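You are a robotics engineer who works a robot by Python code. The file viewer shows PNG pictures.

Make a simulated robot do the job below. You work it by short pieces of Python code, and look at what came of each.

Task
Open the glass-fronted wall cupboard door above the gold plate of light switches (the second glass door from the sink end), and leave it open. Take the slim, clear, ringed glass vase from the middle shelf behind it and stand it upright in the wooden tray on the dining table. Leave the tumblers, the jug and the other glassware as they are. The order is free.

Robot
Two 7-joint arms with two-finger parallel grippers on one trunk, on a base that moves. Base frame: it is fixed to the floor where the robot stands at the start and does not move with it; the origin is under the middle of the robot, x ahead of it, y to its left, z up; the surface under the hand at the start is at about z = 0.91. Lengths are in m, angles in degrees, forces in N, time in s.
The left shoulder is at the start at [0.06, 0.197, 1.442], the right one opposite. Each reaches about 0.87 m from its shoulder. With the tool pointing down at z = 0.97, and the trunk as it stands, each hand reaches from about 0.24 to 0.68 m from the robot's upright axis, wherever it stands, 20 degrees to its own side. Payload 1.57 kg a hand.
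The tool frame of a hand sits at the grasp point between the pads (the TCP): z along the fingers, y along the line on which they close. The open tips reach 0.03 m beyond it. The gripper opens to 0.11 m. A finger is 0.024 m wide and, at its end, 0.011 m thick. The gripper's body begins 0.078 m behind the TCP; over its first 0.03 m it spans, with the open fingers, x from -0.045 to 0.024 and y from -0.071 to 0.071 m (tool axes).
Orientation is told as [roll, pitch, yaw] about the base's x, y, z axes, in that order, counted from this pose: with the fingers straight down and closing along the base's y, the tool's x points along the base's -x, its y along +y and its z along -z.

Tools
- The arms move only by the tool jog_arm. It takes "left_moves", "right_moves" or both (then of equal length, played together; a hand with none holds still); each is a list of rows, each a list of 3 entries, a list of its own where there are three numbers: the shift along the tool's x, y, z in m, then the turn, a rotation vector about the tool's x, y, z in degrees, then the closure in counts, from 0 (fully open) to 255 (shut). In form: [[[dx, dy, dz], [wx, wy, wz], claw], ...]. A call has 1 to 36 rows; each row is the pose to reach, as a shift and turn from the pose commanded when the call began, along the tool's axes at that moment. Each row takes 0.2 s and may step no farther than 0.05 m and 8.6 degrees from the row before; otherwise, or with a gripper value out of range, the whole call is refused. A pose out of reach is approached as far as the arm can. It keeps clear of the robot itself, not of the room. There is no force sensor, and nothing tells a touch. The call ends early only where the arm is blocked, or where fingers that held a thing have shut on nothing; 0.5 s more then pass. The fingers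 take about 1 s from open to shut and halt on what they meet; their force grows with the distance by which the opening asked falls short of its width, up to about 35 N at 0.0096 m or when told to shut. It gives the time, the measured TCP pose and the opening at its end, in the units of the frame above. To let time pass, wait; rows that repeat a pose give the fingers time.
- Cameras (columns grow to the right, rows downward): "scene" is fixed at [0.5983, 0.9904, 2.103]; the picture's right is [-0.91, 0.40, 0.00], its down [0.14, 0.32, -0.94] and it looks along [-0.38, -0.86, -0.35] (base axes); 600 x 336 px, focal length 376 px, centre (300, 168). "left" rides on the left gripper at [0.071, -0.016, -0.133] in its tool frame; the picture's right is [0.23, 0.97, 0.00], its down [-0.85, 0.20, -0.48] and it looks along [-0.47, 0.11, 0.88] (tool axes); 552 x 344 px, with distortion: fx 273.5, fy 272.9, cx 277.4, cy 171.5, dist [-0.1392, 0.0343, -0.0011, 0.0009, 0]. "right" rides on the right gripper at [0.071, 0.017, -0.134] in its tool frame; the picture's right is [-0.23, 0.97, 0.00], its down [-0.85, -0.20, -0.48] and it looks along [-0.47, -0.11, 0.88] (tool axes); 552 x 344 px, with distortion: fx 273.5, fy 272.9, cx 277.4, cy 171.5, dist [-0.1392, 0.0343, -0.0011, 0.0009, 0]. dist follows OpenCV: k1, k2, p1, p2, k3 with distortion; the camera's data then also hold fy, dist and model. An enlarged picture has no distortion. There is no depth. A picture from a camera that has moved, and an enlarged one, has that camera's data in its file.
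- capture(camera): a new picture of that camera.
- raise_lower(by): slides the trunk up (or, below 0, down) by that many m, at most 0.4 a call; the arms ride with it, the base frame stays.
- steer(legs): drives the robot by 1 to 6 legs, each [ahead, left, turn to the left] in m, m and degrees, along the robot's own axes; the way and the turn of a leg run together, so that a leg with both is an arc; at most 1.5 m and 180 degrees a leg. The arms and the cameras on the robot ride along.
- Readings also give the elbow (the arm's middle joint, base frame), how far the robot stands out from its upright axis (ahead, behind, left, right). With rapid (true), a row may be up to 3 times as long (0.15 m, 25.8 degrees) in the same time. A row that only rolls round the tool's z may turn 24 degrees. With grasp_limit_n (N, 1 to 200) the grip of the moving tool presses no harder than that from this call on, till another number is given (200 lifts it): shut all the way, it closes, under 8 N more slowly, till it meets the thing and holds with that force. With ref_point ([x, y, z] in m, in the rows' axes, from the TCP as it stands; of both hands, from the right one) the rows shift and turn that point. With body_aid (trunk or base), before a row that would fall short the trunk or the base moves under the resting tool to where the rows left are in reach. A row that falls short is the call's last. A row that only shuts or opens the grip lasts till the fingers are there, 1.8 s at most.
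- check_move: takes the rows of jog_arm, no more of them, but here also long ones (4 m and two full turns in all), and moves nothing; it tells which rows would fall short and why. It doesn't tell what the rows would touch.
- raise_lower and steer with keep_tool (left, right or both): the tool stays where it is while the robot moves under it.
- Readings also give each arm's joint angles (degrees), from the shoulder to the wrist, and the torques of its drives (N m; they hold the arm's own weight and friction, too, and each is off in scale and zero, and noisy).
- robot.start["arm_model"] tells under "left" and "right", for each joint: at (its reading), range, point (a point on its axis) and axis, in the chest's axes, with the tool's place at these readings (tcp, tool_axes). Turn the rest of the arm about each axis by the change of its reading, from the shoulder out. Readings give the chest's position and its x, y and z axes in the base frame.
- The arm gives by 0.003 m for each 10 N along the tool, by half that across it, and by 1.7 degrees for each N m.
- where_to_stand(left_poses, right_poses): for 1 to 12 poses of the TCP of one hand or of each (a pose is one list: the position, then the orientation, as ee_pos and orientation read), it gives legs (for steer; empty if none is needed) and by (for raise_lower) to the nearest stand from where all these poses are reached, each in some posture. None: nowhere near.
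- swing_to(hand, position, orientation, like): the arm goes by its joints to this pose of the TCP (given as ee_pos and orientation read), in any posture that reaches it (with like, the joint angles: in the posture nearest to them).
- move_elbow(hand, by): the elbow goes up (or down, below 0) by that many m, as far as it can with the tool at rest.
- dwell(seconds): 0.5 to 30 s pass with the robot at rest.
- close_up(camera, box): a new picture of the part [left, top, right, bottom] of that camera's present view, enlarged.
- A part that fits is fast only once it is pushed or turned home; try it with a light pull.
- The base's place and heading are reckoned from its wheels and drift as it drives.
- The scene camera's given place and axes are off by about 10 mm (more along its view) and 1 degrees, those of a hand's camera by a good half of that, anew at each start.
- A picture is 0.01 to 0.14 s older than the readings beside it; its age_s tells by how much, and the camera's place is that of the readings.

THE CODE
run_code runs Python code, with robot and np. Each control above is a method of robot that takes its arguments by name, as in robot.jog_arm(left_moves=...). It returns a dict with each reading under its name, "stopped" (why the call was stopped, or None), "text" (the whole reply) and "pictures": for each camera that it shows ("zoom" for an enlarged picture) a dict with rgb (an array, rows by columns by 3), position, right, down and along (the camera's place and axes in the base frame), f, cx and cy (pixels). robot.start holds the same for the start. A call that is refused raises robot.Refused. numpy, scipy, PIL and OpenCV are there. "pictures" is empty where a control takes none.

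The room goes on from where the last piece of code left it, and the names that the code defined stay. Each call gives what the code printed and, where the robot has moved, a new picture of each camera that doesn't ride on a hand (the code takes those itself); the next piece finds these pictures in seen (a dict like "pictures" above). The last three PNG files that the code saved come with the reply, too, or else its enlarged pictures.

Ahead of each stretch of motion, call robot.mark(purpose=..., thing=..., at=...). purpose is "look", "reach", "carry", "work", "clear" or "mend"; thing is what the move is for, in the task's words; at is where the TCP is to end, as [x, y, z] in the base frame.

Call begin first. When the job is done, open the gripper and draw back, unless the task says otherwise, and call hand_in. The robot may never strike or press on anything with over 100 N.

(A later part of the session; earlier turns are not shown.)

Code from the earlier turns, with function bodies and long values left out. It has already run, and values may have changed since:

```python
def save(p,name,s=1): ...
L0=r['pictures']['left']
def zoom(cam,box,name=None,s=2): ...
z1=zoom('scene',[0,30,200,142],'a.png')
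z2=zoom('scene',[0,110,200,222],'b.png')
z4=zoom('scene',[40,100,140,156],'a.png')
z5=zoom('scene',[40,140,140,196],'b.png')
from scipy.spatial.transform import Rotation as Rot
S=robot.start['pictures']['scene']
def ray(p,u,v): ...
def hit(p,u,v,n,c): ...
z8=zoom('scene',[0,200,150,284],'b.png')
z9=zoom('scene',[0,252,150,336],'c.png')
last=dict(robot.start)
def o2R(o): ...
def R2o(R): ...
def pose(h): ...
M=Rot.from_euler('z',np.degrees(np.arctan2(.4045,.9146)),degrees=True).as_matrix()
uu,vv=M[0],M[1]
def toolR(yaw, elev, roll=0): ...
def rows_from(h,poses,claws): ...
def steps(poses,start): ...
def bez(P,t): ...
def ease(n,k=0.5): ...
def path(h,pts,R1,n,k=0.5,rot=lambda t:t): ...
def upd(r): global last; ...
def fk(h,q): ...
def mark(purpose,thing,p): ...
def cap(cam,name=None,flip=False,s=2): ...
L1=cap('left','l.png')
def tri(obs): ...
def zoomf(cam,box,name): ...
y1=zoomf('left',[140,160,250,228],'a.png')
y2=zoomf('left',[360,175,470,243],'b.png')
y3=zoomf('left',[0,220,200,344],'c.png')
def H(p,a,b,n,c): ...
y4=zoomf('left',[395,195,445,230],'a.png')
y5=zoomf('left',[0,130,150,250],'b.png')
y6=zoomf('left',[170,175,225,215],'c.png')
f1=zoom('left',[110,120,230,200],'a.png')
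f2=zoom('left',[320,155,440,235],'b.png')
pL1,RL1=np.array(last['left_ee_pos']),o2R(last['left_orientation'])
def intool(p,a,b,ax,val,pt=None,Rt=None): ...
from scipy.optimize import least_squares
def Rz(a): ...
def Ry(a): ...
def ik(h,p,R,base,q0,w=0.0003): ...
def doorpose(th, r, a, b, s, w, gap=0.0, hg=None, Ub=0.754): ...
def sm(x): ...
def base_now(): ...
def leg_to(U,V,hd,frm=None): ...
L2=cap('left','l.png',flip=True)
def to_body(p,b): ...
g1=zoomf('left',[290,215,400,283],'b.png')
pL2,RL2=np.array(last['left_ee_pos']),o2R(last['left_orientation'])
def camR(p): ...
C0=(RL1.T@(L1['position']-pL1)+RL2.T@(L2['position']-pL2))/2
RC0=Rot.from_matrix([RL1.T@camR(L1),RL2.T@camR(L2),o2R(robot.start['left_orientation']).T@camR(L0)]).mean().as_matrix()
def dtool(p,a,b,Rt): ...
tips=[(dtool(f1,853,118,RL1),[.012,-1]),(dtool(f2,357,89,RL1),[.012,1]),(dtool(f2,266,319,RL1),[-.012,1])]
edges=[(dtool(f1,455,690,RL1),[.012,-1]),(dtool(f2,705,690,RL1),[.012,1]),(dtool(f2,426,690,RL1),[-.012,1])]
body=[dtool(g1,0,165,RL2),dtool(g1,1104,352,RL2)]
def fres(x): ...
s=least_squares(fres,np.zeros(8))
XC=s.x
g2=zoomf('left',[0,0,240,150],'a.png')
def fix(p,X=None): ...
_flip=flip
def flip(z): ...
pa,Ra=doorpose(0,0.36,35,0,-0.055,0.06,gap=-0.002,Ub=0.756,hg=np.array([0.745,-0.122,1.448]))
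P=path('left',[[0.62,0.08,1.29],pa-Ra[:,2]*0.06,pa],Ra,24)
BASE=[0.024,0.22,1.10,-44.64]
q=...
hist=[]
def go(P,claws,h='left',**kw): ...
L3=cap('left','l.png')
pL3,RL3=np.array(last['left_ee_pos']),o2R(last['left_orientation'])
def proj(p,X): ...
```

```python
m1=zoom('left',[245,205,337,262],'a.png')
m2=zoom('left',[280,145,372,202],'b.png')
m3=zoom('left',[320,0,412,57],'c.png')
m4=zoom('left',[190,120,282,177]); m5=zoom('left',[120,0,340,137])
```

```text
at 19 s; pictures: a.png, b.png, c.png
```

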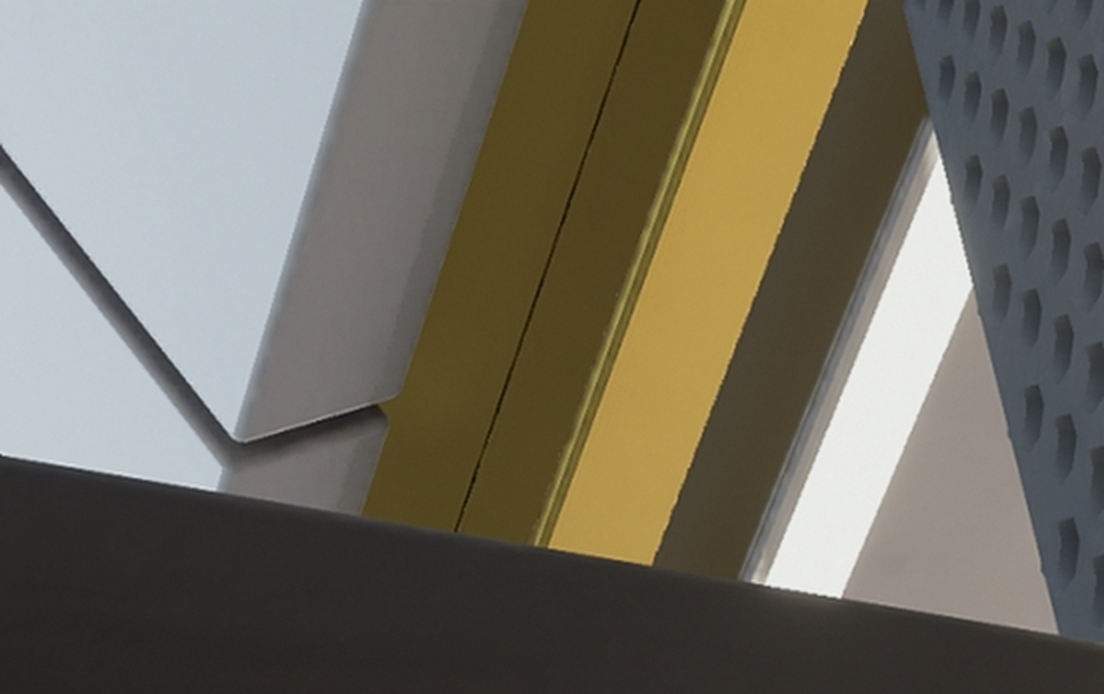

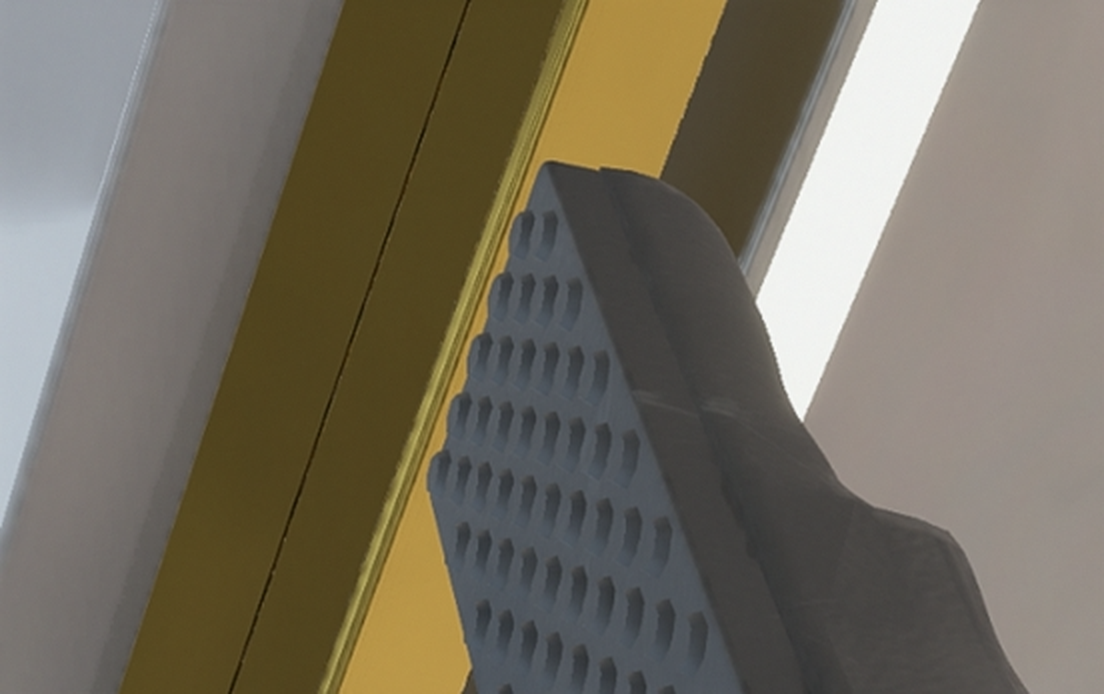

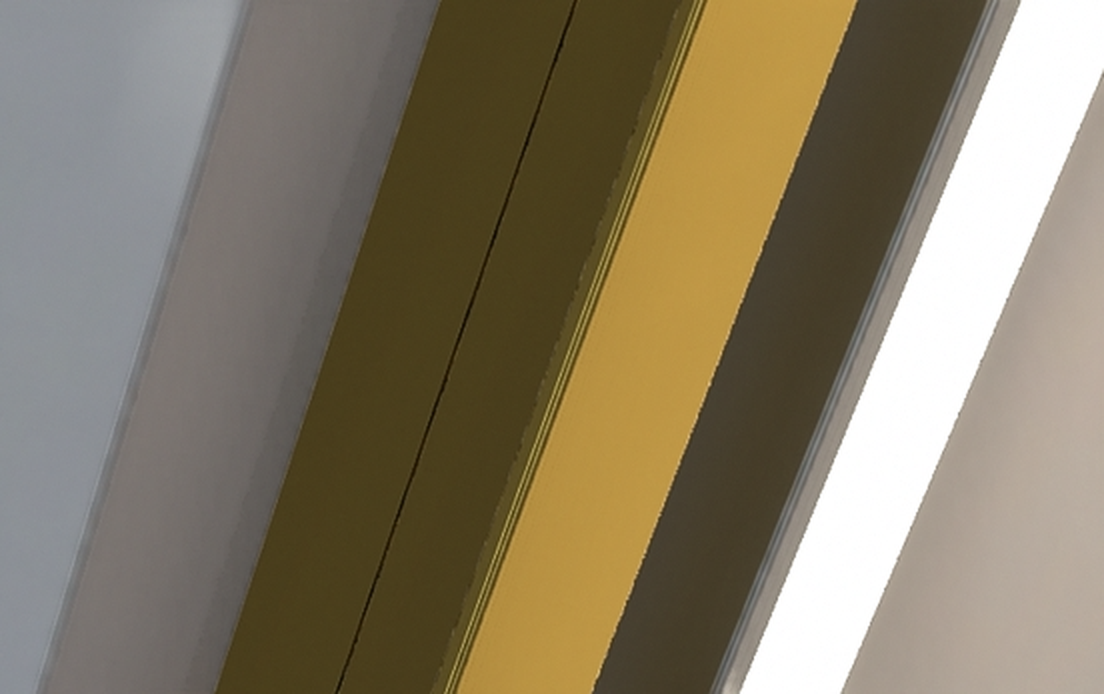

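```python
save(m4,'a.png',2); save(m5,'b.png',2)
s3=zoom('scene',[80,275,180,331],'c.png')
```

```text
at 19 s; pictures: a.png, b.png, c.png
```

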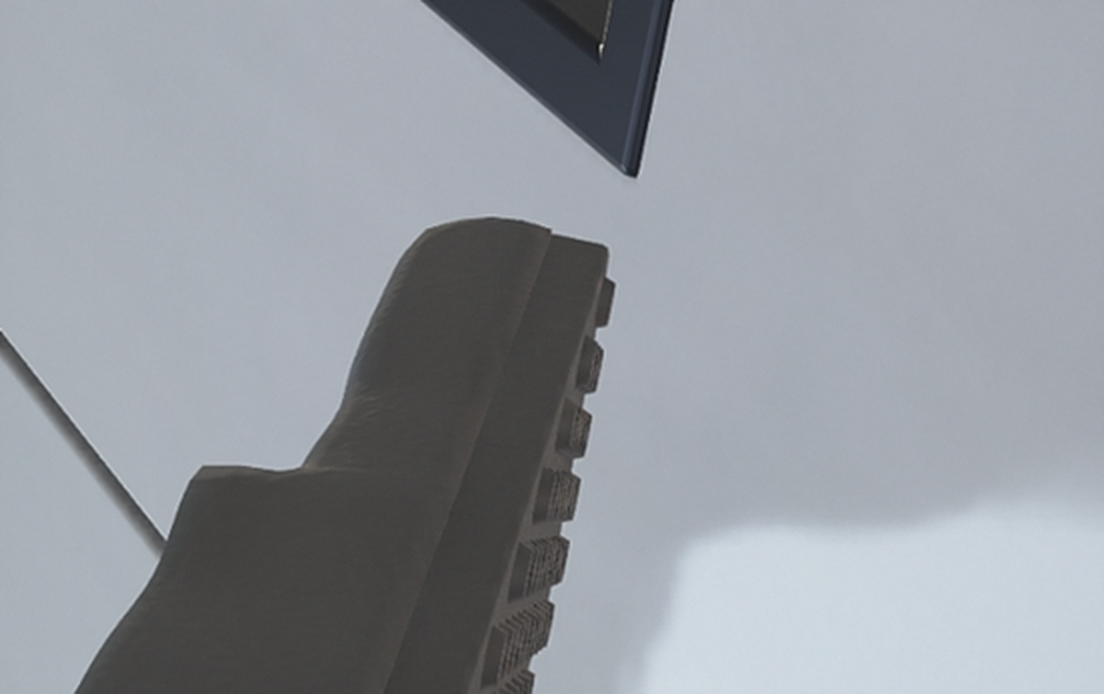

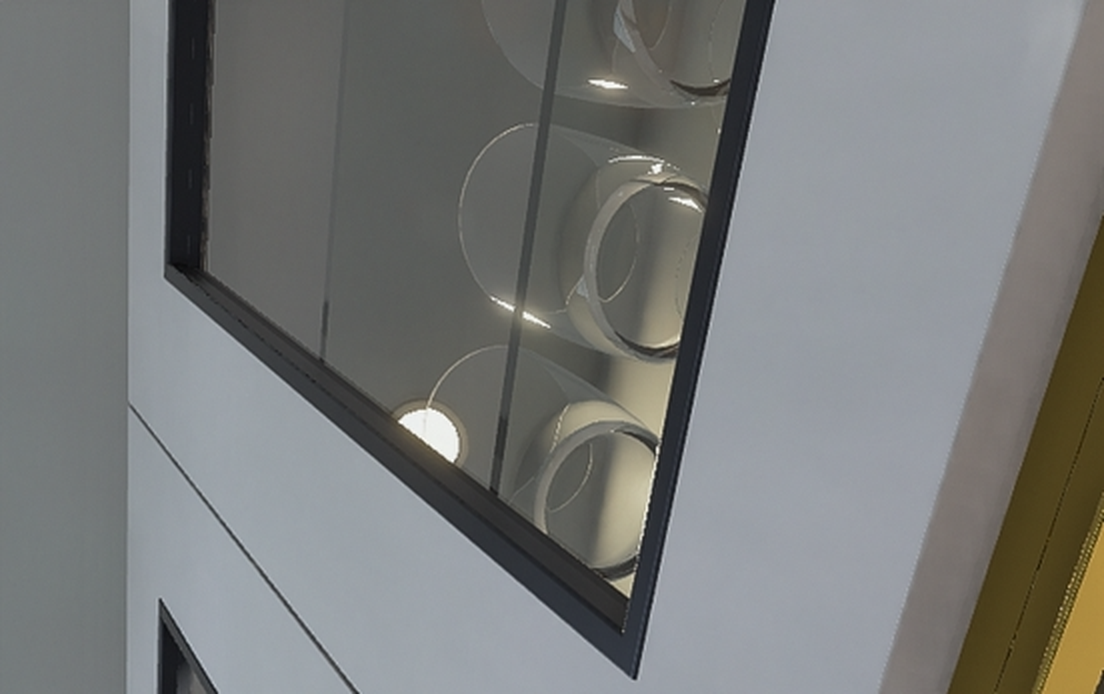

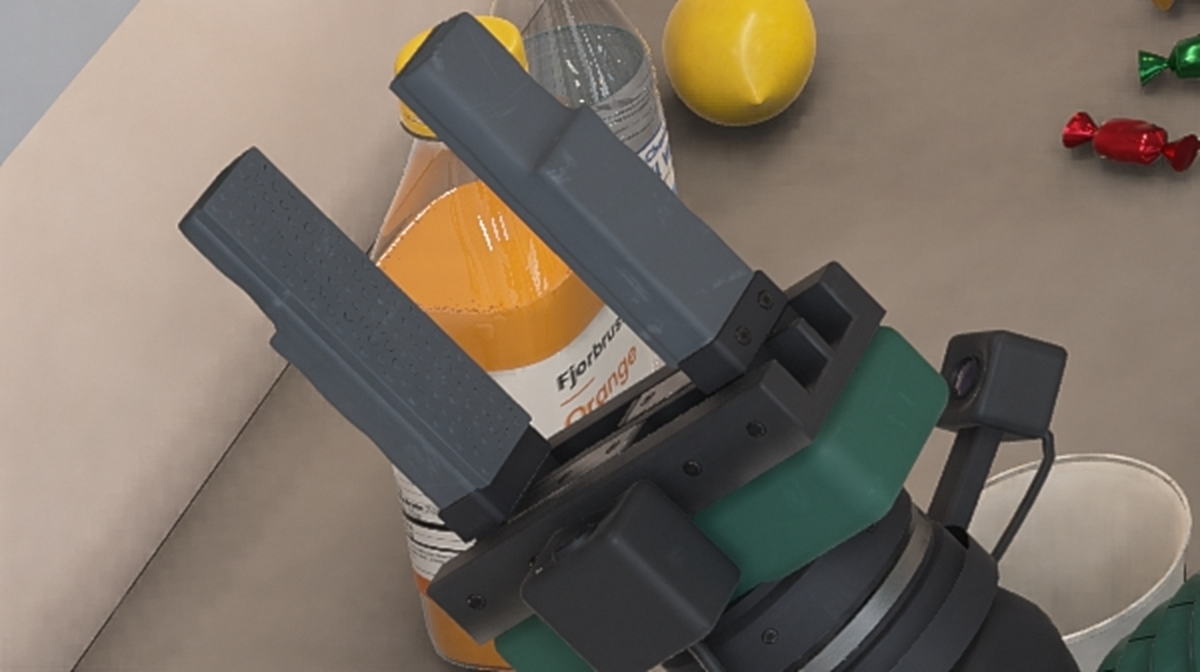

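```python
Rd=np.radians
PRI=dict(cam=([0]*6,[.008]*3+[Rd(.6)]*3),fin=([0.0007,0.03],[.0004,.003]),scn=([0]*6,[.012]*3+[Rd(1)]*3),
 W=([0.74,0.355,1.45,0],None),odo=([0,0,0],[.005,.005,Rd(.6)]),t=([0.018],None),seam=([.043,.009],None),lt=([.028,-.013],None),lb=([.045,-.015],None),
 Ve=([0.5],None),Vh=([-0.5],None),win=([-.09,-.41,.08,.6,-0.001],[1,1,1,1,.002]))
VIEWS={'1':(pL1,RL1,1),'2':(pL2,RL2,2),'3':(pL3,RL3,2)}
OBS=[]
def add(v,p,**k):
    for nm,l in k.items():
        for ab in (l if isinstance(l,list) else [l]): OBS.append((v,ray(p,ab[0]/2,ab[1]/2)[1],nm))
add('1',y4,endF=(255,44),endB=(360,139),endS=(530,203),endLT=(367,276),endLB=(457,367))
add('1',y6,gapF=(555,187),gapB=(541,287),F=[(0,130),(880,222)],B=[(0,228),(835,321)],Sm=[(0,271),(810,365)],LT=[(0,379),(750,466)],LB=[(0,472),(700,557)])
add('1',y5,F=[(300,336),(1100,414)],B=[(270,364),(1100,455)],LB=[(205,436),(1100,550)],WB=[(520,131),(1100,170)])
add('2',g1,F=[(842,314),(1104,562)],B=[(712,290),(1104,668)],Sm=[(612,272),(1035,692)],LT=[(530,256),(960,692)],LB=[(395,234),(893,692)])
add('2',g2,F=(392,347))
add('3',m1,gapF=(229,454),gapB=(395,405),F=(362,0),B=[(526,0),(362,512)],Sm=[(638,0),(456,530)],LT=[(724,0),(528,542)],LB=[(868,0),(652,565)],G=(0,158))
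add('3',m2,F=[(158,0),(0,560)],B=[(344,0),(120,692)],Sm=[(469,0),(230,692)],LT=[(567,0),(317,692)],LB=[(725,0),(661,177)])
add('3',m3,F=[(248,0),(42,692)],B=[(440,0),(216,692)],Sm=[(575,0),(338,692)],LT=[(683,0),(432,692)],LB=[(856,0),(592,692)])
add('3',m4,G=(0,340),wBL=(636,179)); add('3',m5,G=(130,405),wTL=(165,275))
add('s',z9,gapF=(542,407)); add('s',z8,wBL=(645,443),wBR=(1040,33),hgF=(1141,114)); add('s',z1,wTL=(215,123),wTR=(629,99),G=(7,0)); add('s',z2,F=[(1083,355),(1200,224)])
FOB=[(dtool(f1,853,118,RL1),.012,-1,.11,1),(dtool(f2,357,89,RL1),.012,1,.11,1),(dtool(f2,266,319,RL1),-.012,1,.11,1),
 (dtool(f1,455,690,RL1),.012,-1,.11,0),(dtool(f2,705,690,RL1),.012,1,.11,0),(dtool(f2,426,690,RL1),-.012,1,.11,0),
 (dtool(m2,546,160,RL3),.012,1,.059,1),(dtool(m2,429,482,RL3),-.012,1,.059,1),(dtool(m4,610,245,RL3),.012,-1,.059,1),
 (dtool(m2,738,692,RL3),.012,1,.059,0),(dtool(m2,477,692,RL3),-.012,1,.059,0),(dtool(m4,468,692,RL3),.012,-1,.059,0)]
SF=[('3',ray(s3,254/2,146/2)[1],.012,1,.059),('3',ray(s3,192/2,220/2)[1],-.012,1,.059)]
VERT=[('2',ray(g2,403/2,0)[1],ray(g2,392/2,345/2)[1]),('2',ray(g2,556/2,0)[1],ray(g2,567/2,345)[1]),('2',ray(g2,863/2,130)[1],ray(g2,917/2,345)[1])]
def RV(x): return Rot.from_rotvec(x).as_matrix()
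def unit(v): return v/np.linalg.norm(v)
def solve():
    for v in VIEWS: PRI['v'+v]=([0]*6,[.0008]*3+[Rd(.12)]*3)
    idx={};n=0
    for k,(m,_) in PRI.items(): idx[k]=slice(n,n+len(m)); n+=len(m)
    x0=np.concatenate([np.array(m,float) for m,_ in PRI.values()])
    def frames(x):
        g={k:x[i] for k,i in idx.items()}
        W={2:(g['W'][:3],RV([0,0,g['W'][3]])),1:(g['W'][:3]+[g['odo'][0],g['odo'][1],0],RV([0,0,g['W'][3]+g['odo'][2]]))}
        C={};T={}
        for v,(p,R,st) in VIEWS.items():
            o,Q=W[st]; e=g['v'+v]; Rt=Q.T@RV(e[3:])@M@R; pt=Q.T@(M@p+e[:3]-o); T[v]=(pt,Rt)
            C[v]=(pt+Rt@(C0+g['cam'][:3]),Rt@RV(g['cam'][3:])@R.T)
        o,Q=W[1]; C['s']=(Q.T@(M@S['position']+g['scn'][:3]-o),Q.T@RV(g['scn'][3:])@M)
        return g,C,T
    def res(x):
        g,C,T=frames(x); r=[]; t=g['t'][0];Ve=g['Ve'][0];w=g['win']; e=Ve+.0015
        f=lambda a,V:[a[0],V,a[1]]
        PT=dict(endF=[0,Ve,0],endB=[t,Ve,0],endS=f(g['seam'],e),endLT=f(g['lt'],e),endLB=f(g['lb'],e),gapF=[0,0,0],gapB=[t,0,0],hgF=[0,g['Vh'][0],0],wBL=[w[4],w[0],w[2]],wBR=[w[4],w[1],w[2]],wTL=[w[4],w[0],w[3]],wTR=[w[4],w[1],w[3]])
        LN=dict(F=[0,0,0],B=[t,0,0],Sm=f(g['seam'],0),LT=f(g['lt'],0),LB=f(g['lb'],0),WB=PT['wBL'],G=[0,0,0])
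        for v,d,nm in OBS:
            c,Q=C[v]; d=Q@d
            if nm in PT: r+=list((unit(np.array(PT[nm])-c)-d)/.0012)
            else: r.append(unit(np.cross(np.array(LN[nm])-c,[0,0,1] if nm=='G' else [0,1,0]))@d/.0012)
        r.append((Ve+.0015+g['Vh'][0])/.002)
        c=C0+g['cam'][:3]; Q=RV(g['cam'][3:])
        for d,X,s,wd,pt in FOB:
            v=np.array([X,s*(wd/2+g['fin'][0]),g['fin'][1]])-c
            if pt: r+=list((unit(v)-Q@d)/.002)
            else: r.append(unit(np.cross(v,[0,0,1]))@(Q@d)/.002)
        r.append(unit(np.cross(Q@body[0],Q@body[1]))[1]/.003)
        for v,d,X,s,wd in SF:
            p=T[v][0]+T[v][1]@[X,s*(wd/2+g['fin'][0]),g['fin'][1]]; r+=list((unit(p-C['s'][0])-C['s'][1]@d)/.0008)
        for v,a,b in VERT: r.append(unit(np.cross(C[v][1]@a,C[v][1]@b))[2]/.005)
        for k,(m,s) in PRI.items():
            if s is not None: r+=list((g[k]-np.array(m))/np.array(s))
        return np.array(r)
    s=least_squares(res,x0,x_scale=0.01,loss='soft_l1',f_scale=2); cov=np.linalg.inv(s.jac.T@s.jac); sd=np.sqrt(np.diag(cov))
    for k,i in idx.items(): print(k,s.x[i],'+-',sd[i])
    print('rms',np.sqrt(np.mean(s.fun**2)),np.abs(s.fun).max(),np.abs(s.fun).argmax())
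    return frames(s.x)
G,C,T=solve(); XC=G['cam']
print('tool in door frame',T['3'],'pad tip',T['3'][0]+T['3'][1]@[0,.0295,G['fin'][1]])
```

```text
cam [ 0.0126 -0.0051 -0.0099 -0.0016  0.0079  0.0004] +- [0.0005 0.0004 0.0016 0.0018 0.0023 0.0018]
fin [0.0009 0.0301] +- [0.0002 0.0015]
scn [-0.0071 -0.0085 -0.007  -0.0159  0.0055  0.0049] +- [0.006  0.0078 0.0086 0.0037 0.0033 0.0056]
W [0.7324 0.3569 1.4505 0.0249] +- [0.0016 0.0015 0.0015 0.0024]
odo [-0.0008 -0.0029 -0.0042] +- [0.0027 0.0019 0.0044]
t [0.0187] +- [0.0003]
seam [0.044  0.0095] +- [0.0011 0.0009]
lt [ 0.0293 -0.012 ] +- [0.0011 0.0008]
lb [ 0.0458 -0.014 ] +- [0.0012 0.0008]
Ve [0.502] +- [0.0039]
Vh [-0.504] +- [0.0042]
win [-0.0896 -0.4163  0.0828  0.6113 -0.0004] +- [0.001  0.0047 0.001  0.0051 0.0007]
v1 [ 0.      0.0001 -0.0002 -0.0015  0.0002 -0.    ] +- [0.0008 0.0008 0.0008 0.0019 0.002  0.002 ]
v2 [-0.0002 -0.      0.0004  0.0004  0.0004  0.0003] +- [0.0008 0.0008 0.0008 0.0019 0.0018 0.002 ]
v3 [ 0.0002 -0.0001 -0.0002  0.0006  0.0008 -0.0001] +- [0.0008 0.0008 0.0008 0.0017 0.0017 0.0019]
rms 0.9375849931653719 6.9423065001292645 40
tool in door frame (array([-0.0557, -0.1166, -0.0563]), array([[-0.0257,  0.8185,  0.5739],
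       [-0.9997, -0.0187, -0.0181],
       [-0.0041, -0.5742,  0.8187]])) pad tip [-0.0143 -0.1177 -0.0487]
at 19 s; pictures: none, as the robot has not moved
```

```python
def Wf(): return G['W'][:3],RV([0,0,G['W'][3]])
WD=0.059
def slotpose(y,s,V=-0.118):
    o,Q=Wf(); R=toolR(0,55,-90)
    p=np.array([0,V,0])+R@np.array([0,y-WD/2,s-G['fin'][1]])
    return o+Q@p,Q@R
pb,Rb=slotpose(0.0176,0.001); pb=pb-G['v3'][:3]
P=path('left',[pb],Rb,5)
mark('reach','glass-fronted wall cupboard door',slotpose(0.0176,0.029)[0])
r=go(P,116); print(pb)
L4=cap('left','l.png'); pL4,RL4=np.array(last['left_ee_pos']),o2R(last['left_orientation'])
n1=zoom('left',[270,145,362,202],'a.png'); n2=zoom('left',[305,0,405,62],'b.png')
```

```text
stopped: None clock 20.9
left p [0.7092 0.2351 1.4351] z [0.5718 0.0213 0.8201] x [ 0.0272 -0.9996  0.007 ] w 0.059 
  q [9.3, 15.2, -24.5, 113.0, 12.8, -92.2, 83.7] 
  tq [-1.15, -10.57, -1.6, -5.81, -0.15, -0.76, 0.1] elbow [0.3057 0.268  1.3924]
right p [ 0.102  -0.2199  0.6585] z [-0.0012  0.0012 -1.    ] x [-0.714   0.7002  0.0017] w 0.1098 
  q [11.6, 62.5, -0.1, 120.4, -4.4, -2.9, -7.2] 
  tq [0.1, -12.82, -0.39, -0.49, 0.11, -0.05, -0.02] elbow [ 0.0885 -0.2031  1.2141]
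base [0.0218 0.2213 0.    ] -44.64 chest [0.1096, 0.1927, 1.1019] out [0.526, 0.318, 0.537, 0.331]
[0.7088 0.2383 1.4337]
at 21 s; pictures: scene, l.png, a.png, b.png
```

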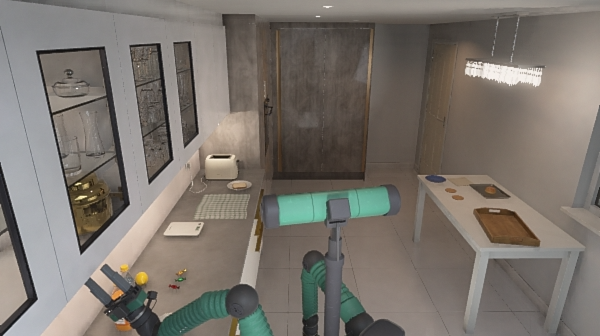

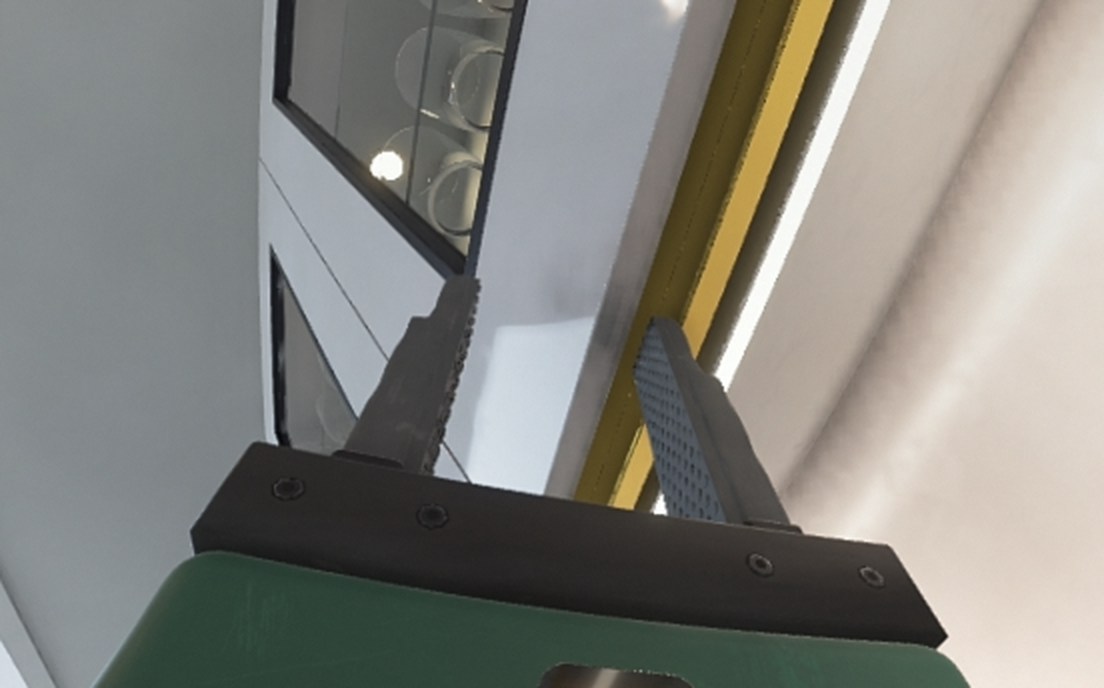

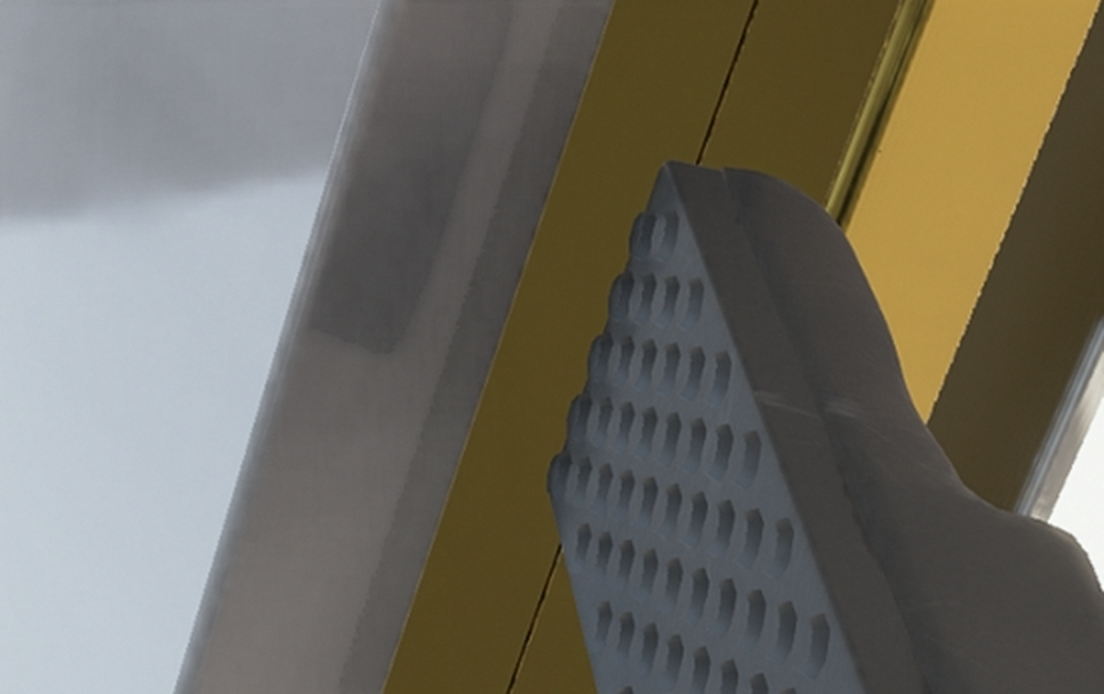

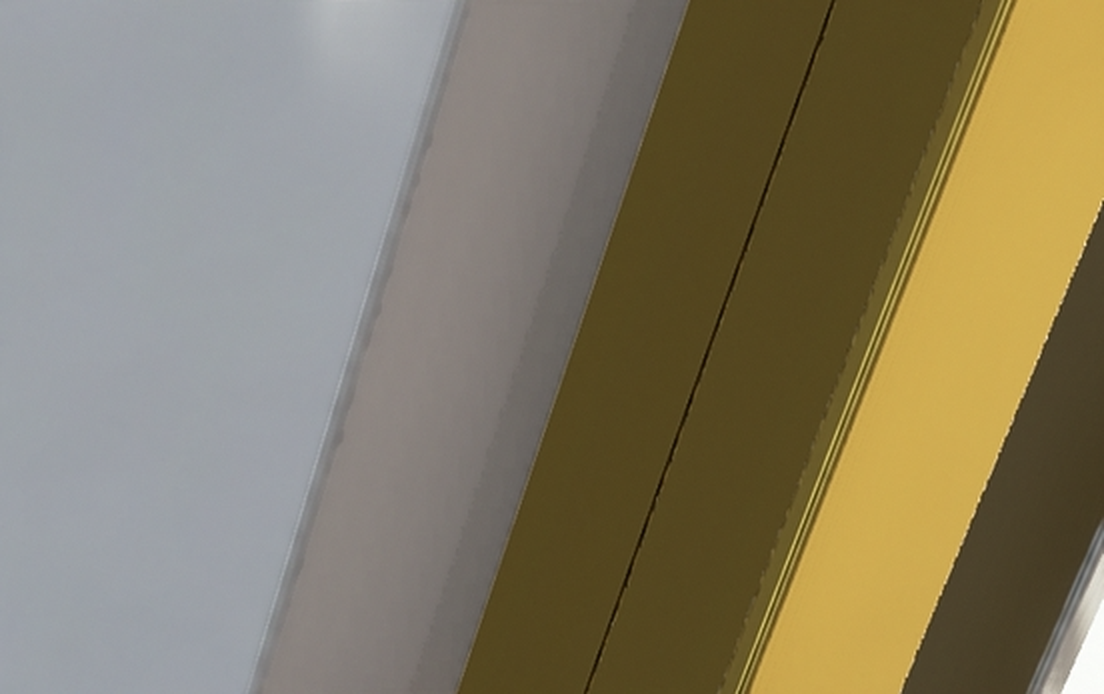

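```python
VIEWS['4']=(pL4,RL4,2)
add('4',n1,F=[(383,0),(178,692)],B=[(612,0),(384,692)],Sm=[(758,0),(509,692)],LT=[(900,0),(828,200)],LB=[(1100,0),(929,420)])
add('4',n2,F=[(462,0),(252,692)],B=[(688,0),(458,692)],Sm=[(834,0),(587,692)],LT=[(984,0),(718,692)],LB=[(1104,198),(903,692)])
add('4',L4,G=[(468,480),(262,162)],F=(544,495),B=(574,499),LB=(636,510))
G,C,T=solve(); XC=G['cam']
def slotrep(v):
    pt,Rt=T[v]; tip=pt+Rt@[0,WD/2,G['fin'][1]]
    for nm,a in dict(door=[G['t'][0],0],lip=G['lt'],seam=G['seam']).items(): print(nm,'from pad tip, tool axes',Rt.T@(np.array([a[0],tip[1],a[1]])-tip))
    print('tip',tip,Rt)
slotrep('4')
```

```text
cam [ 0.0125 -0.0049 -0.0108 -0.0005  0.0089  0.0014] +- [0.0005 0.0003 0.0015 0.0016 0.0023 0.0016]
fin [0.0009 0.0294] +- [0.0002 0.0014]
scn [-0.0083 -0.0074 -0.0054 -0.0157  0.0055  0.0049] +- [0.0059 0.0076 0.0084 0.0036 0.0032 0.0056]
W [0.7318 0.3566 1.4506 0.025 ] +- [0.0014 0.0014 0.0014 0.0023]
odo [-0.0001 -0.0032 -0.0046] +- [0.0026 0.0019 0.0043]
t [0.0188] +- [0.0002]
seam [0.044  0.0095] +- [0.0011 0.0008]
lt [ 0.0295 -0.0119] +- [0.001  0.0008]
lb [ 0.0456 -0.0142] +- [0.0011 0.0008]
Ve [0.5023] +- [0.0038]
Vh [-0.5044] +- [0.004]
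win [-0.0897 -0.4168  0.0828  0.6126 -0.0006] +- [0.001  0.0046 0.0009 0.0049 0.0007]
v1 [ 0.      0.0001 -0.0002 -0.0017  0.0002 -0.    ] +- [0.0008 0.0008 0.0008 0.0019 0.002  0.002 ]
v2 [-0.0002 -0.      0.0005  0.0003  0.0003  0.0002] +- [0.0008 0.0008 0.0008 0.0019 0.0018 0.0019]
v3 [-0.0001 -0.0003  0.0004 -0.0001  0.0012 -0.0009] +- [0.0006 0.0007 0.0006 0.0016 0.0016 0.0018]
v4 [ 0.0004  0.0002 -0.0007  0.0011 -0.0005  0.001 ] +- [0.0006 0.0007 0.0007 0.0017 0.0017 0.0019]
rms 0.96364196027257 6.869268855663312 40
door from pad tip, tool axes [ 0.0001 -0.0027  0.009 ]
lip from pad tip, tool axes [0.     0.0129 0.0054]
seam from pad tip, tool axes [0.0002 0.0126 0.0313]
tip [ 0.0158 -0.1205 -0.0089] [[ 0.0031  0.8204  0.5717]
 [-1.     -0.0008  0.0066]
 [ 0.0059 -0.5717  0.8204]]
at 21 s; pictures: none, as the robot has not moved
```

```python
HW=np.array([0.002,-0.499,0])
def dpose(th,a=35,b=0,s=0.019,gap=0.0,V=-0.1205):
    o,Q=Wf(); R=toolR(0,90-a,-90)@Ry(b)
    p=np.array([G['t'][0],V,0])+R@np.array([0,gap-WD/2,s-G['fin'][1]])
    return o+Q@(HW+Rz(th)@(p-HW)),Q@Rz(th)@R
p0,R0_=pose('left')
P=[(p0+R0_@[0,-0.0004,d],R0_) for d in (0.004,0.011,0.018,0.024,0.028)]
P+=[(P[-1][0]+Wf()[1]@[-d,0,0.15*d],R0_) for d in (0.002,0.005,0.008,0.011)]
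mark('work','glass-fronted wall cupboard door',P[-1][0])
r=go(P,116)
L5=cap('left','l.png'); n3=zoom('left',[250,120,390,207],'a.png'); s4=zoom('scene',[30,255,174,336],'b.png')
```

```text
stopped: None clock 23.0
left p [0.717  0.2368 1.4588] z [0.5746 0.0213 0.8181] x [ 0.0272 -0.9996  0.007 ] w 0.0595 
  q [9.4, 13.4, -24.6, 110.0, 12.1, -87.5, 82.5] 
  tq [-1.48, -12.12, -1.16, -7.86, -0.41, -1.54, 0.12] elbow [0.2942 0.2708 1.3986]
right p [ 0.1018 -0.2197  0.6592] z [-0.0025 -0.     -1.    ] x [-0.714   0.7002  0.0017] w 0.1098 
  q [11.6, 62.5, -0.1, 120.4, -4.4, -2.9, -7.2] 
  tq [0.25, -13.2, -0.34, -0.7, 0.08, -0.1, -0.03] elbow [ 0.0885 -0.2031  1.2141]
base [0.0219 0.2214 0.    ] -44.64 chest [0.111, 0.1924, 1.1002] out [0.529, 0.318, 0.541, 0.33]
at 23 s; pictures: scene, l.png, a.png, b.png
```

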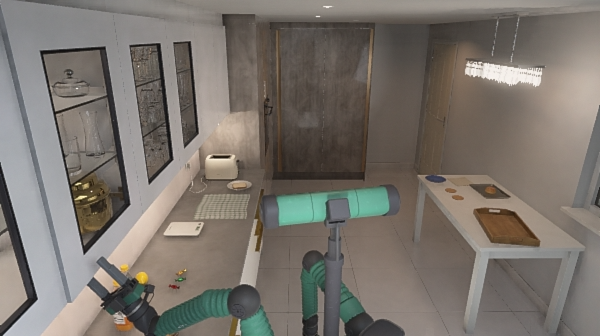

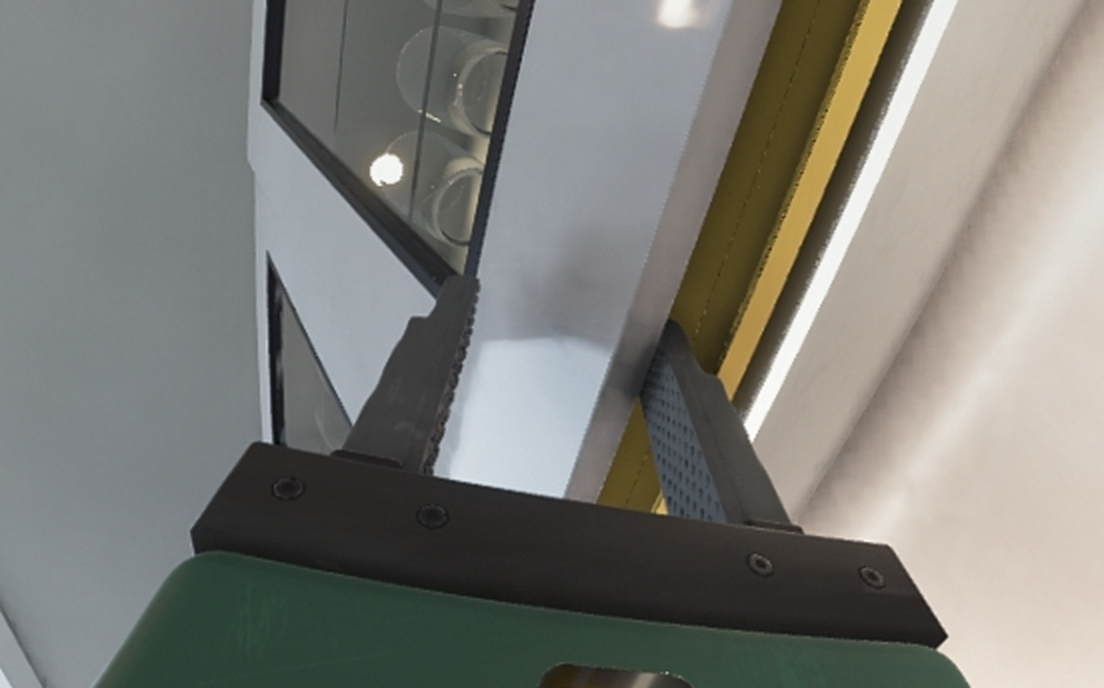

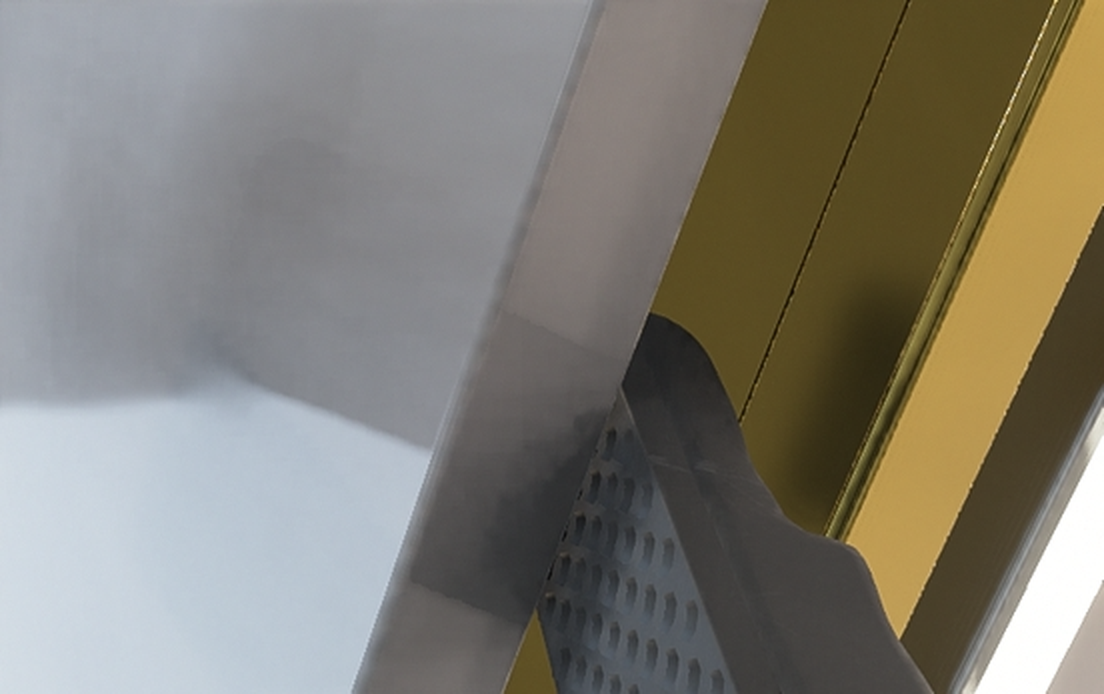

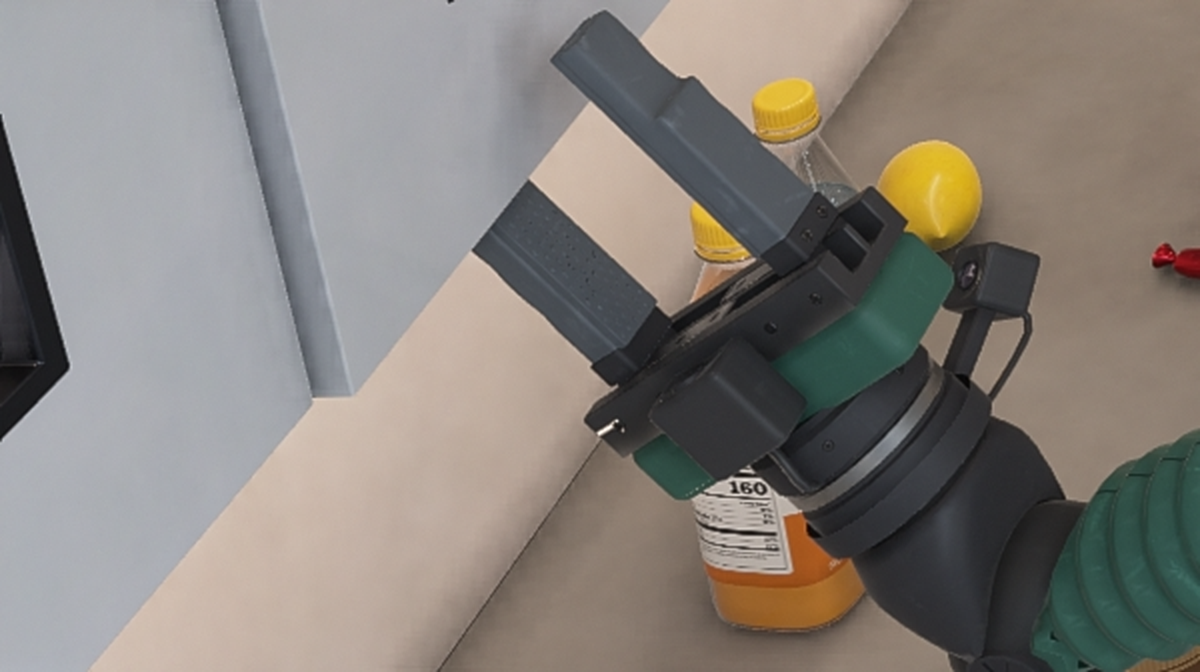

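```python
def dp(th): return dpose(th,35-48*sm((th-3)/77),35*sm((th-4)/50),0.018+0.012*sm((th-2)/16))
print(dp(1.2)[0],pose('left')[0])
P=[dp(1.2+(86-1.2)*t) for t in ease(36,0.85)]
print(steps(P,pose('left')))
q=np.array(last['left_joint angles'],float)
for p_,R_ in P[::5]:
    q,e,pts=ik('left',p_,R_,BASE,q); print(p_,q.round(),round(e,3),pts[3].round(2))
ck=robot.check_move(left_moves=rows_from('left',P,[116]*len(P)))['text']; print(ck)
if ck.startswith('every row'):
    mark('work','glass-fronted wall cupboard door',P[-1][0])
    r=go(P,116)
    L6=cap('left','l.png')
```

```text
[0.7149 0.2353 1.4582] [0.717  0.2368 1.4588]
(np.float64(0.02252941757423023), np.float64(4.989238421913744))
[0.7115 0.235  1.4582] [  9.  14. -24. 110.  13. -88.  80.] 0.0 [0.3  0.27 1.4 ]
[0.6686 0.2286 1.4615] [  5.   8. -22. 117.  17. -92.  69.] 0.0 [0.27 0.29 1.4 ]
[0.5926 0.2037 1.4651] [   1.   -1.  -18.  128.   13. -100.   50.] 0.0 [0.23 0.31 1.41]
[0.5025 0.1473 1.4589] [  1. -13.  -8. 142.   5. -99.  21.] 0.0 [0.18 0.35 1.41]
[0.4291 0.0642 1.4512] [ -4. -18.   8. 144.  14. -93. -16.] 0.0 [0.16 0.36 1.41]
[ 0.3861 -0.0264  1.4459] [-12.  -5.  19. 133.  25. -98. -49.] 0.0 [0.2  0.31 1.41]
[ 0.3702 -0.1008  1.4445] [ -20.   11.   22.  116.   29. -104.  -70.] 0.0 [0.23 0.24 1.4 ]
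[ 0.368  -0.1373  1.4445] [ -24.   19.   21.  104.   29. -106.  -79.] 0.0 [0.24 0.19 1.38]
left hand would fall short: row 31, 32, 33, 34, 35, 36 (row 31: the arm would meet the robot's body; short by 0.012 m and 2.0 degrees; another posture of the arm reaches the last pose; with body_aid the robot looks for a place from which the rows are in reach)
at 23 s; pictures: scene
```

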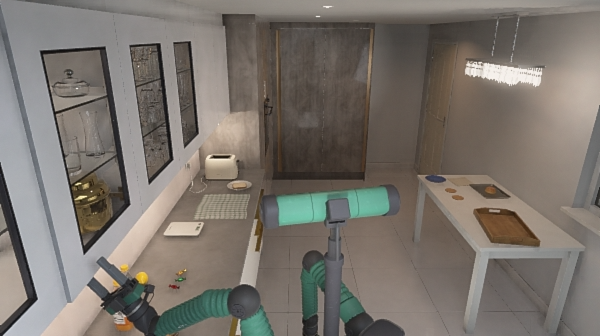

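```python
def dp(th,ae=-13,be=35): return dpose(th,35+(ae-35)*sm((th-3)/77),be*sm((th-4)/50),0.018+0.012*sm((th-2)/16))
for ae,be in [(-13,25),(-13,15),(-22,25),(-22,15),(-22,35),(0,25),(-13,45)]:
    P=[dp(1.2+(86-1.2)*t,ae,be) for t in ease(36,0.85)]
    print(ae,be,robot.check_move(left_moves=rows_from('left',P,[116]*len(P)))['text'][:170])
```

```text
-13 25 every row is in reach
-13 15 every row is in reach
-22 25 every row is in reach
-22 15 every row is in reach
-22 35 left hand would fall short: row 33, 34, 35, 36 (row 33: the arm would meet the robot's body; short by 0.01 m and 1.0 degrees; another posture of the arm reaches the last 
0 25 left hand would fall short: row 29, 30, 31, 32, 33, 34, 35, 36 (row 29: the arm would meet the robot's body; short by 0.014 m and 2.0 degrees; another posture of the arm 
-13 45 left hand would fall short: row 31, 32, 33, 34, 35, 36 (row 31: the arm would meet the robot's body; short by 0.006 m and 1.0 degrees; another posture of the arm reaches
at 23 s; pictures: scene
```

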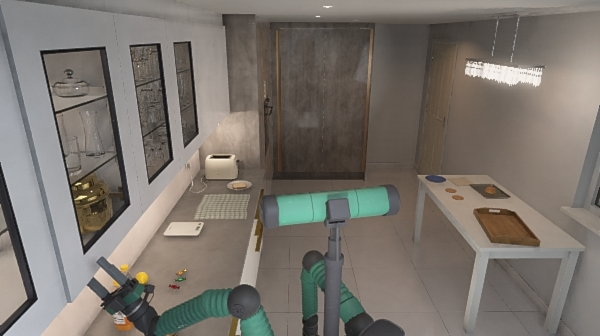

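```python
P=[dp(1.2+(86-1.2)*t,-20,21) for t in ease(36,0.85)]
ck=robot.check_move(left_moves=rows_from('left',P,[116]*len(P)))['text']; print(ck,steps(P,pose('left')))
if ck.startswith('every row'):
    mark('work','glass-fronted wall cupboard door',P[-1][0])
    r=go(P,116)
    L6=cap('left','l.png')
    s5=zoom('scene',[0,90,180,191],'a.png')
```

```text
every row is in reach (np.float64(0.022490965965410382), np.float64(5.024727387550656))
stopped: None clock 31.3
left p [ 0.3633 -0.1343  1.4407] z [ 0.3404 -0.3405  0.8764] x [ 0.9393  0.0798 -0.3338] w 0.0589 
  q [-23.2, 15.1, 11.8, 113.4, 13.1, -103.8, -74.9] 
  tq [-0.76, -10.72, 0.05, -5.57, -0.4, -0.69, 0.08] elbow [0.2372 0.2125 1.3921]
right p [ 0.0995 -0.2198  0.659 ] z [-0.      0.0025 -1.    ] x [-0.714   0.7002  0.0017] w 0.1098 
  q [11.6, 62.5, -0.1, 120.4, -4.4, -2.9, -7.2] 
  tq [0.03, -12.97, -0.3, -0.72, 0.11, -0.02, -0.06] elbow [ 0.0885 -0.2031  1.2141]
base [0.0218 0.2213 0.    ] -44.64 chest [0.1093, 0.1926, 1.1014] out [0.542, 0.317, 0.299, 0.332]
at 31 s; pictures: scene, l.png, a.png
```

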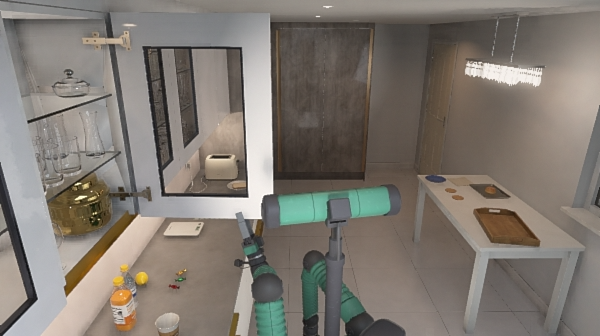

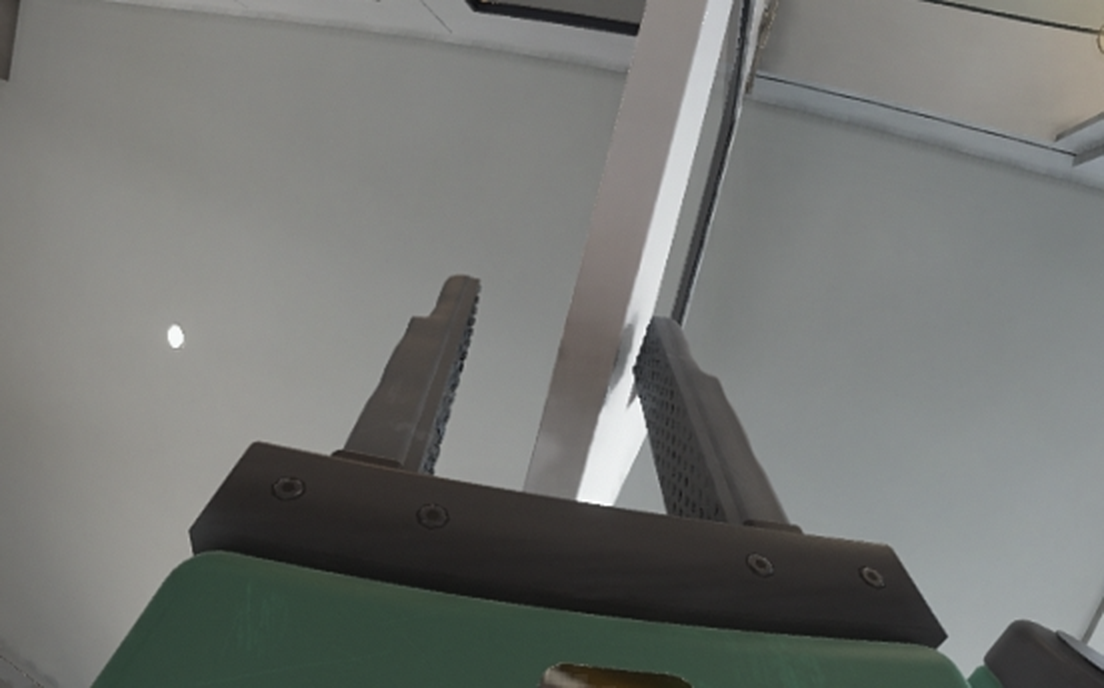

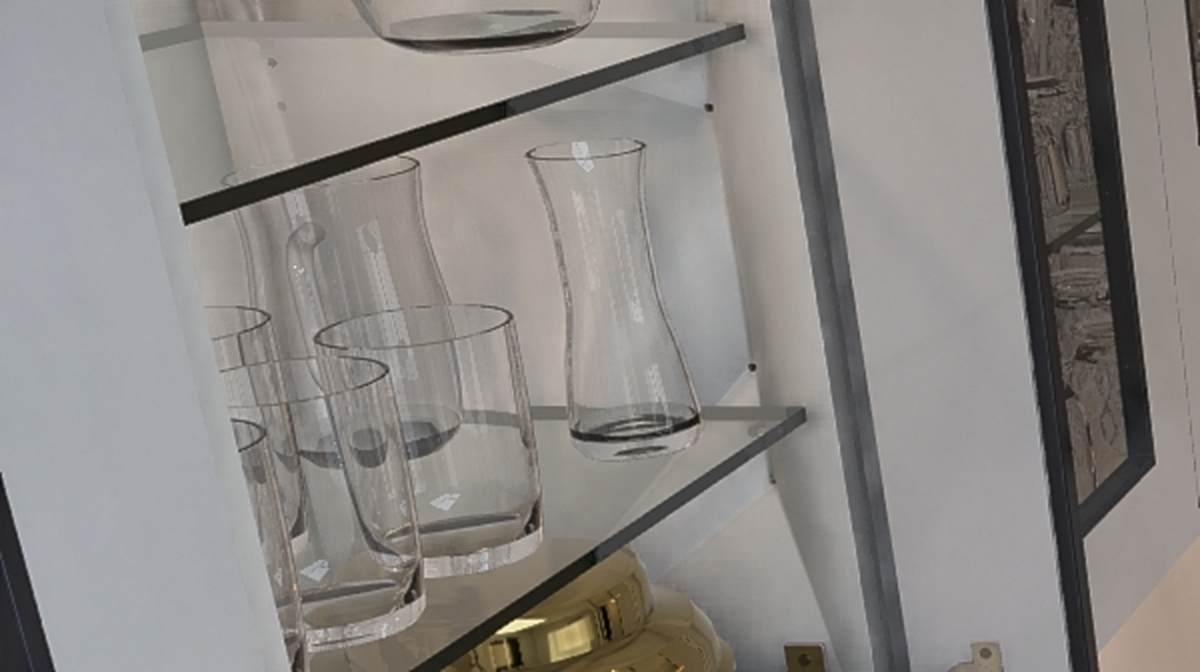

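```python
def wray(v,p,a,b):
    c,Q=C[v]; return c,Q@ray(p,a/2,b/2)[1]
def wtri(obs):
    A=np.zeros((3,3));b=np.zeros(3); rs=[wray(*o) for o in obs]
    for o,d in rs:
        Q=np.eye(3)-np.outer(d,d);A+=Q;b+=Q@o
    x=np.linalg.solve(A,b); return x,[round(float(np.linalg.norm(np.cross(x-o,d))),4) for o,d in rs]
def whit(v,p,a,b,ax,val):
    o,d=wray(v,p,a,b); return o+d*(val-o[ax])/d[ax]
def W2R(x): o,Q=Wf(); return o+Q@np.array(x)
vt=wtri([('s',z4,577,149),('1',y3,1003,222)]); vb=wtri([('s',z5,668,178),('1',y3,1060,457)]); print(vt,W2R(vt[0]),vb,W2R(vb[0]))
sc=whit('s',s5,803,407,1,-0.486); print('shelf corner',sc,W2R(sc),'upper underside',W2R(whit('s',s5,745,40,1,-0.486)))
zs=sc[2]
for nm,(a,b) in dict(vase=(638,443),t1=(445,551),t2=(310,622),jug=(370,445)).items(): print(nm,W2R(whit('s',s5,a,b,2,zs)))
Vv=vt[0][1]
for p_,l,r_ in [(z4,(468,158),(686,141)),(z4,(503,260),(686,245)),(z4,(521,330),(697,312)),(z4,(535,420),(712,398)),(z4,(540,520),(752,500)),(z5,(545,180),(790,165))]:
    a=whit('s',p_,*l,1,Vv);b=whit('s',p_,*r_,1,Vv); d=unit((a+b)/2-C['s'][0]); print('z',W2R((a+b)/2)[2].round(3),'dia',np.linalg.norm(np.cross(a-b,d)).round(4))
print('door edge',W2R(whit('s',S,274*2,219*2,2,0)),W2R(whit('s',S,141*2,217*2,2,0)))
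s6=zoom('scene',[45,104,145,160],'a.png')
```

```text
(array([ 0.0876, -0.4137,  0.4093]), [0.0017, 0.0017]) [ 0.8297 -0.0548  1.8599] (array([ 0.0893, -0.4137,  0.2654]), [0.0028, 0.0028]) [ 0.8314 -0.0548  1.716 ]
shelf corner [ 0.0356 -0.486   0.2577] [ 0.7796 -0.1283  1.7084] upper underside [ 0.7793 -0.1283  1.9023]
vase [ 0.8339 -0.0637  1.7084]
t1 [0.8371 0.0958 1.7084]
t2 [0.8422 0.1816 1.7084]
jug [ 0.9663 -0.0568  1.7084]
z 1.86 dia 0.0517
z 1.832 dia 0.0437
z 1.813 dia 0.0424
z 1.789 dia 0.0431
z 1.76 dia 0.0518
z 1.719 dia 0.0603
door edge [ 0.2404 -0.1204  1.4506] [ 0.7417 -0.1266  1.4506]
at 31 s; pictures: a.png
```

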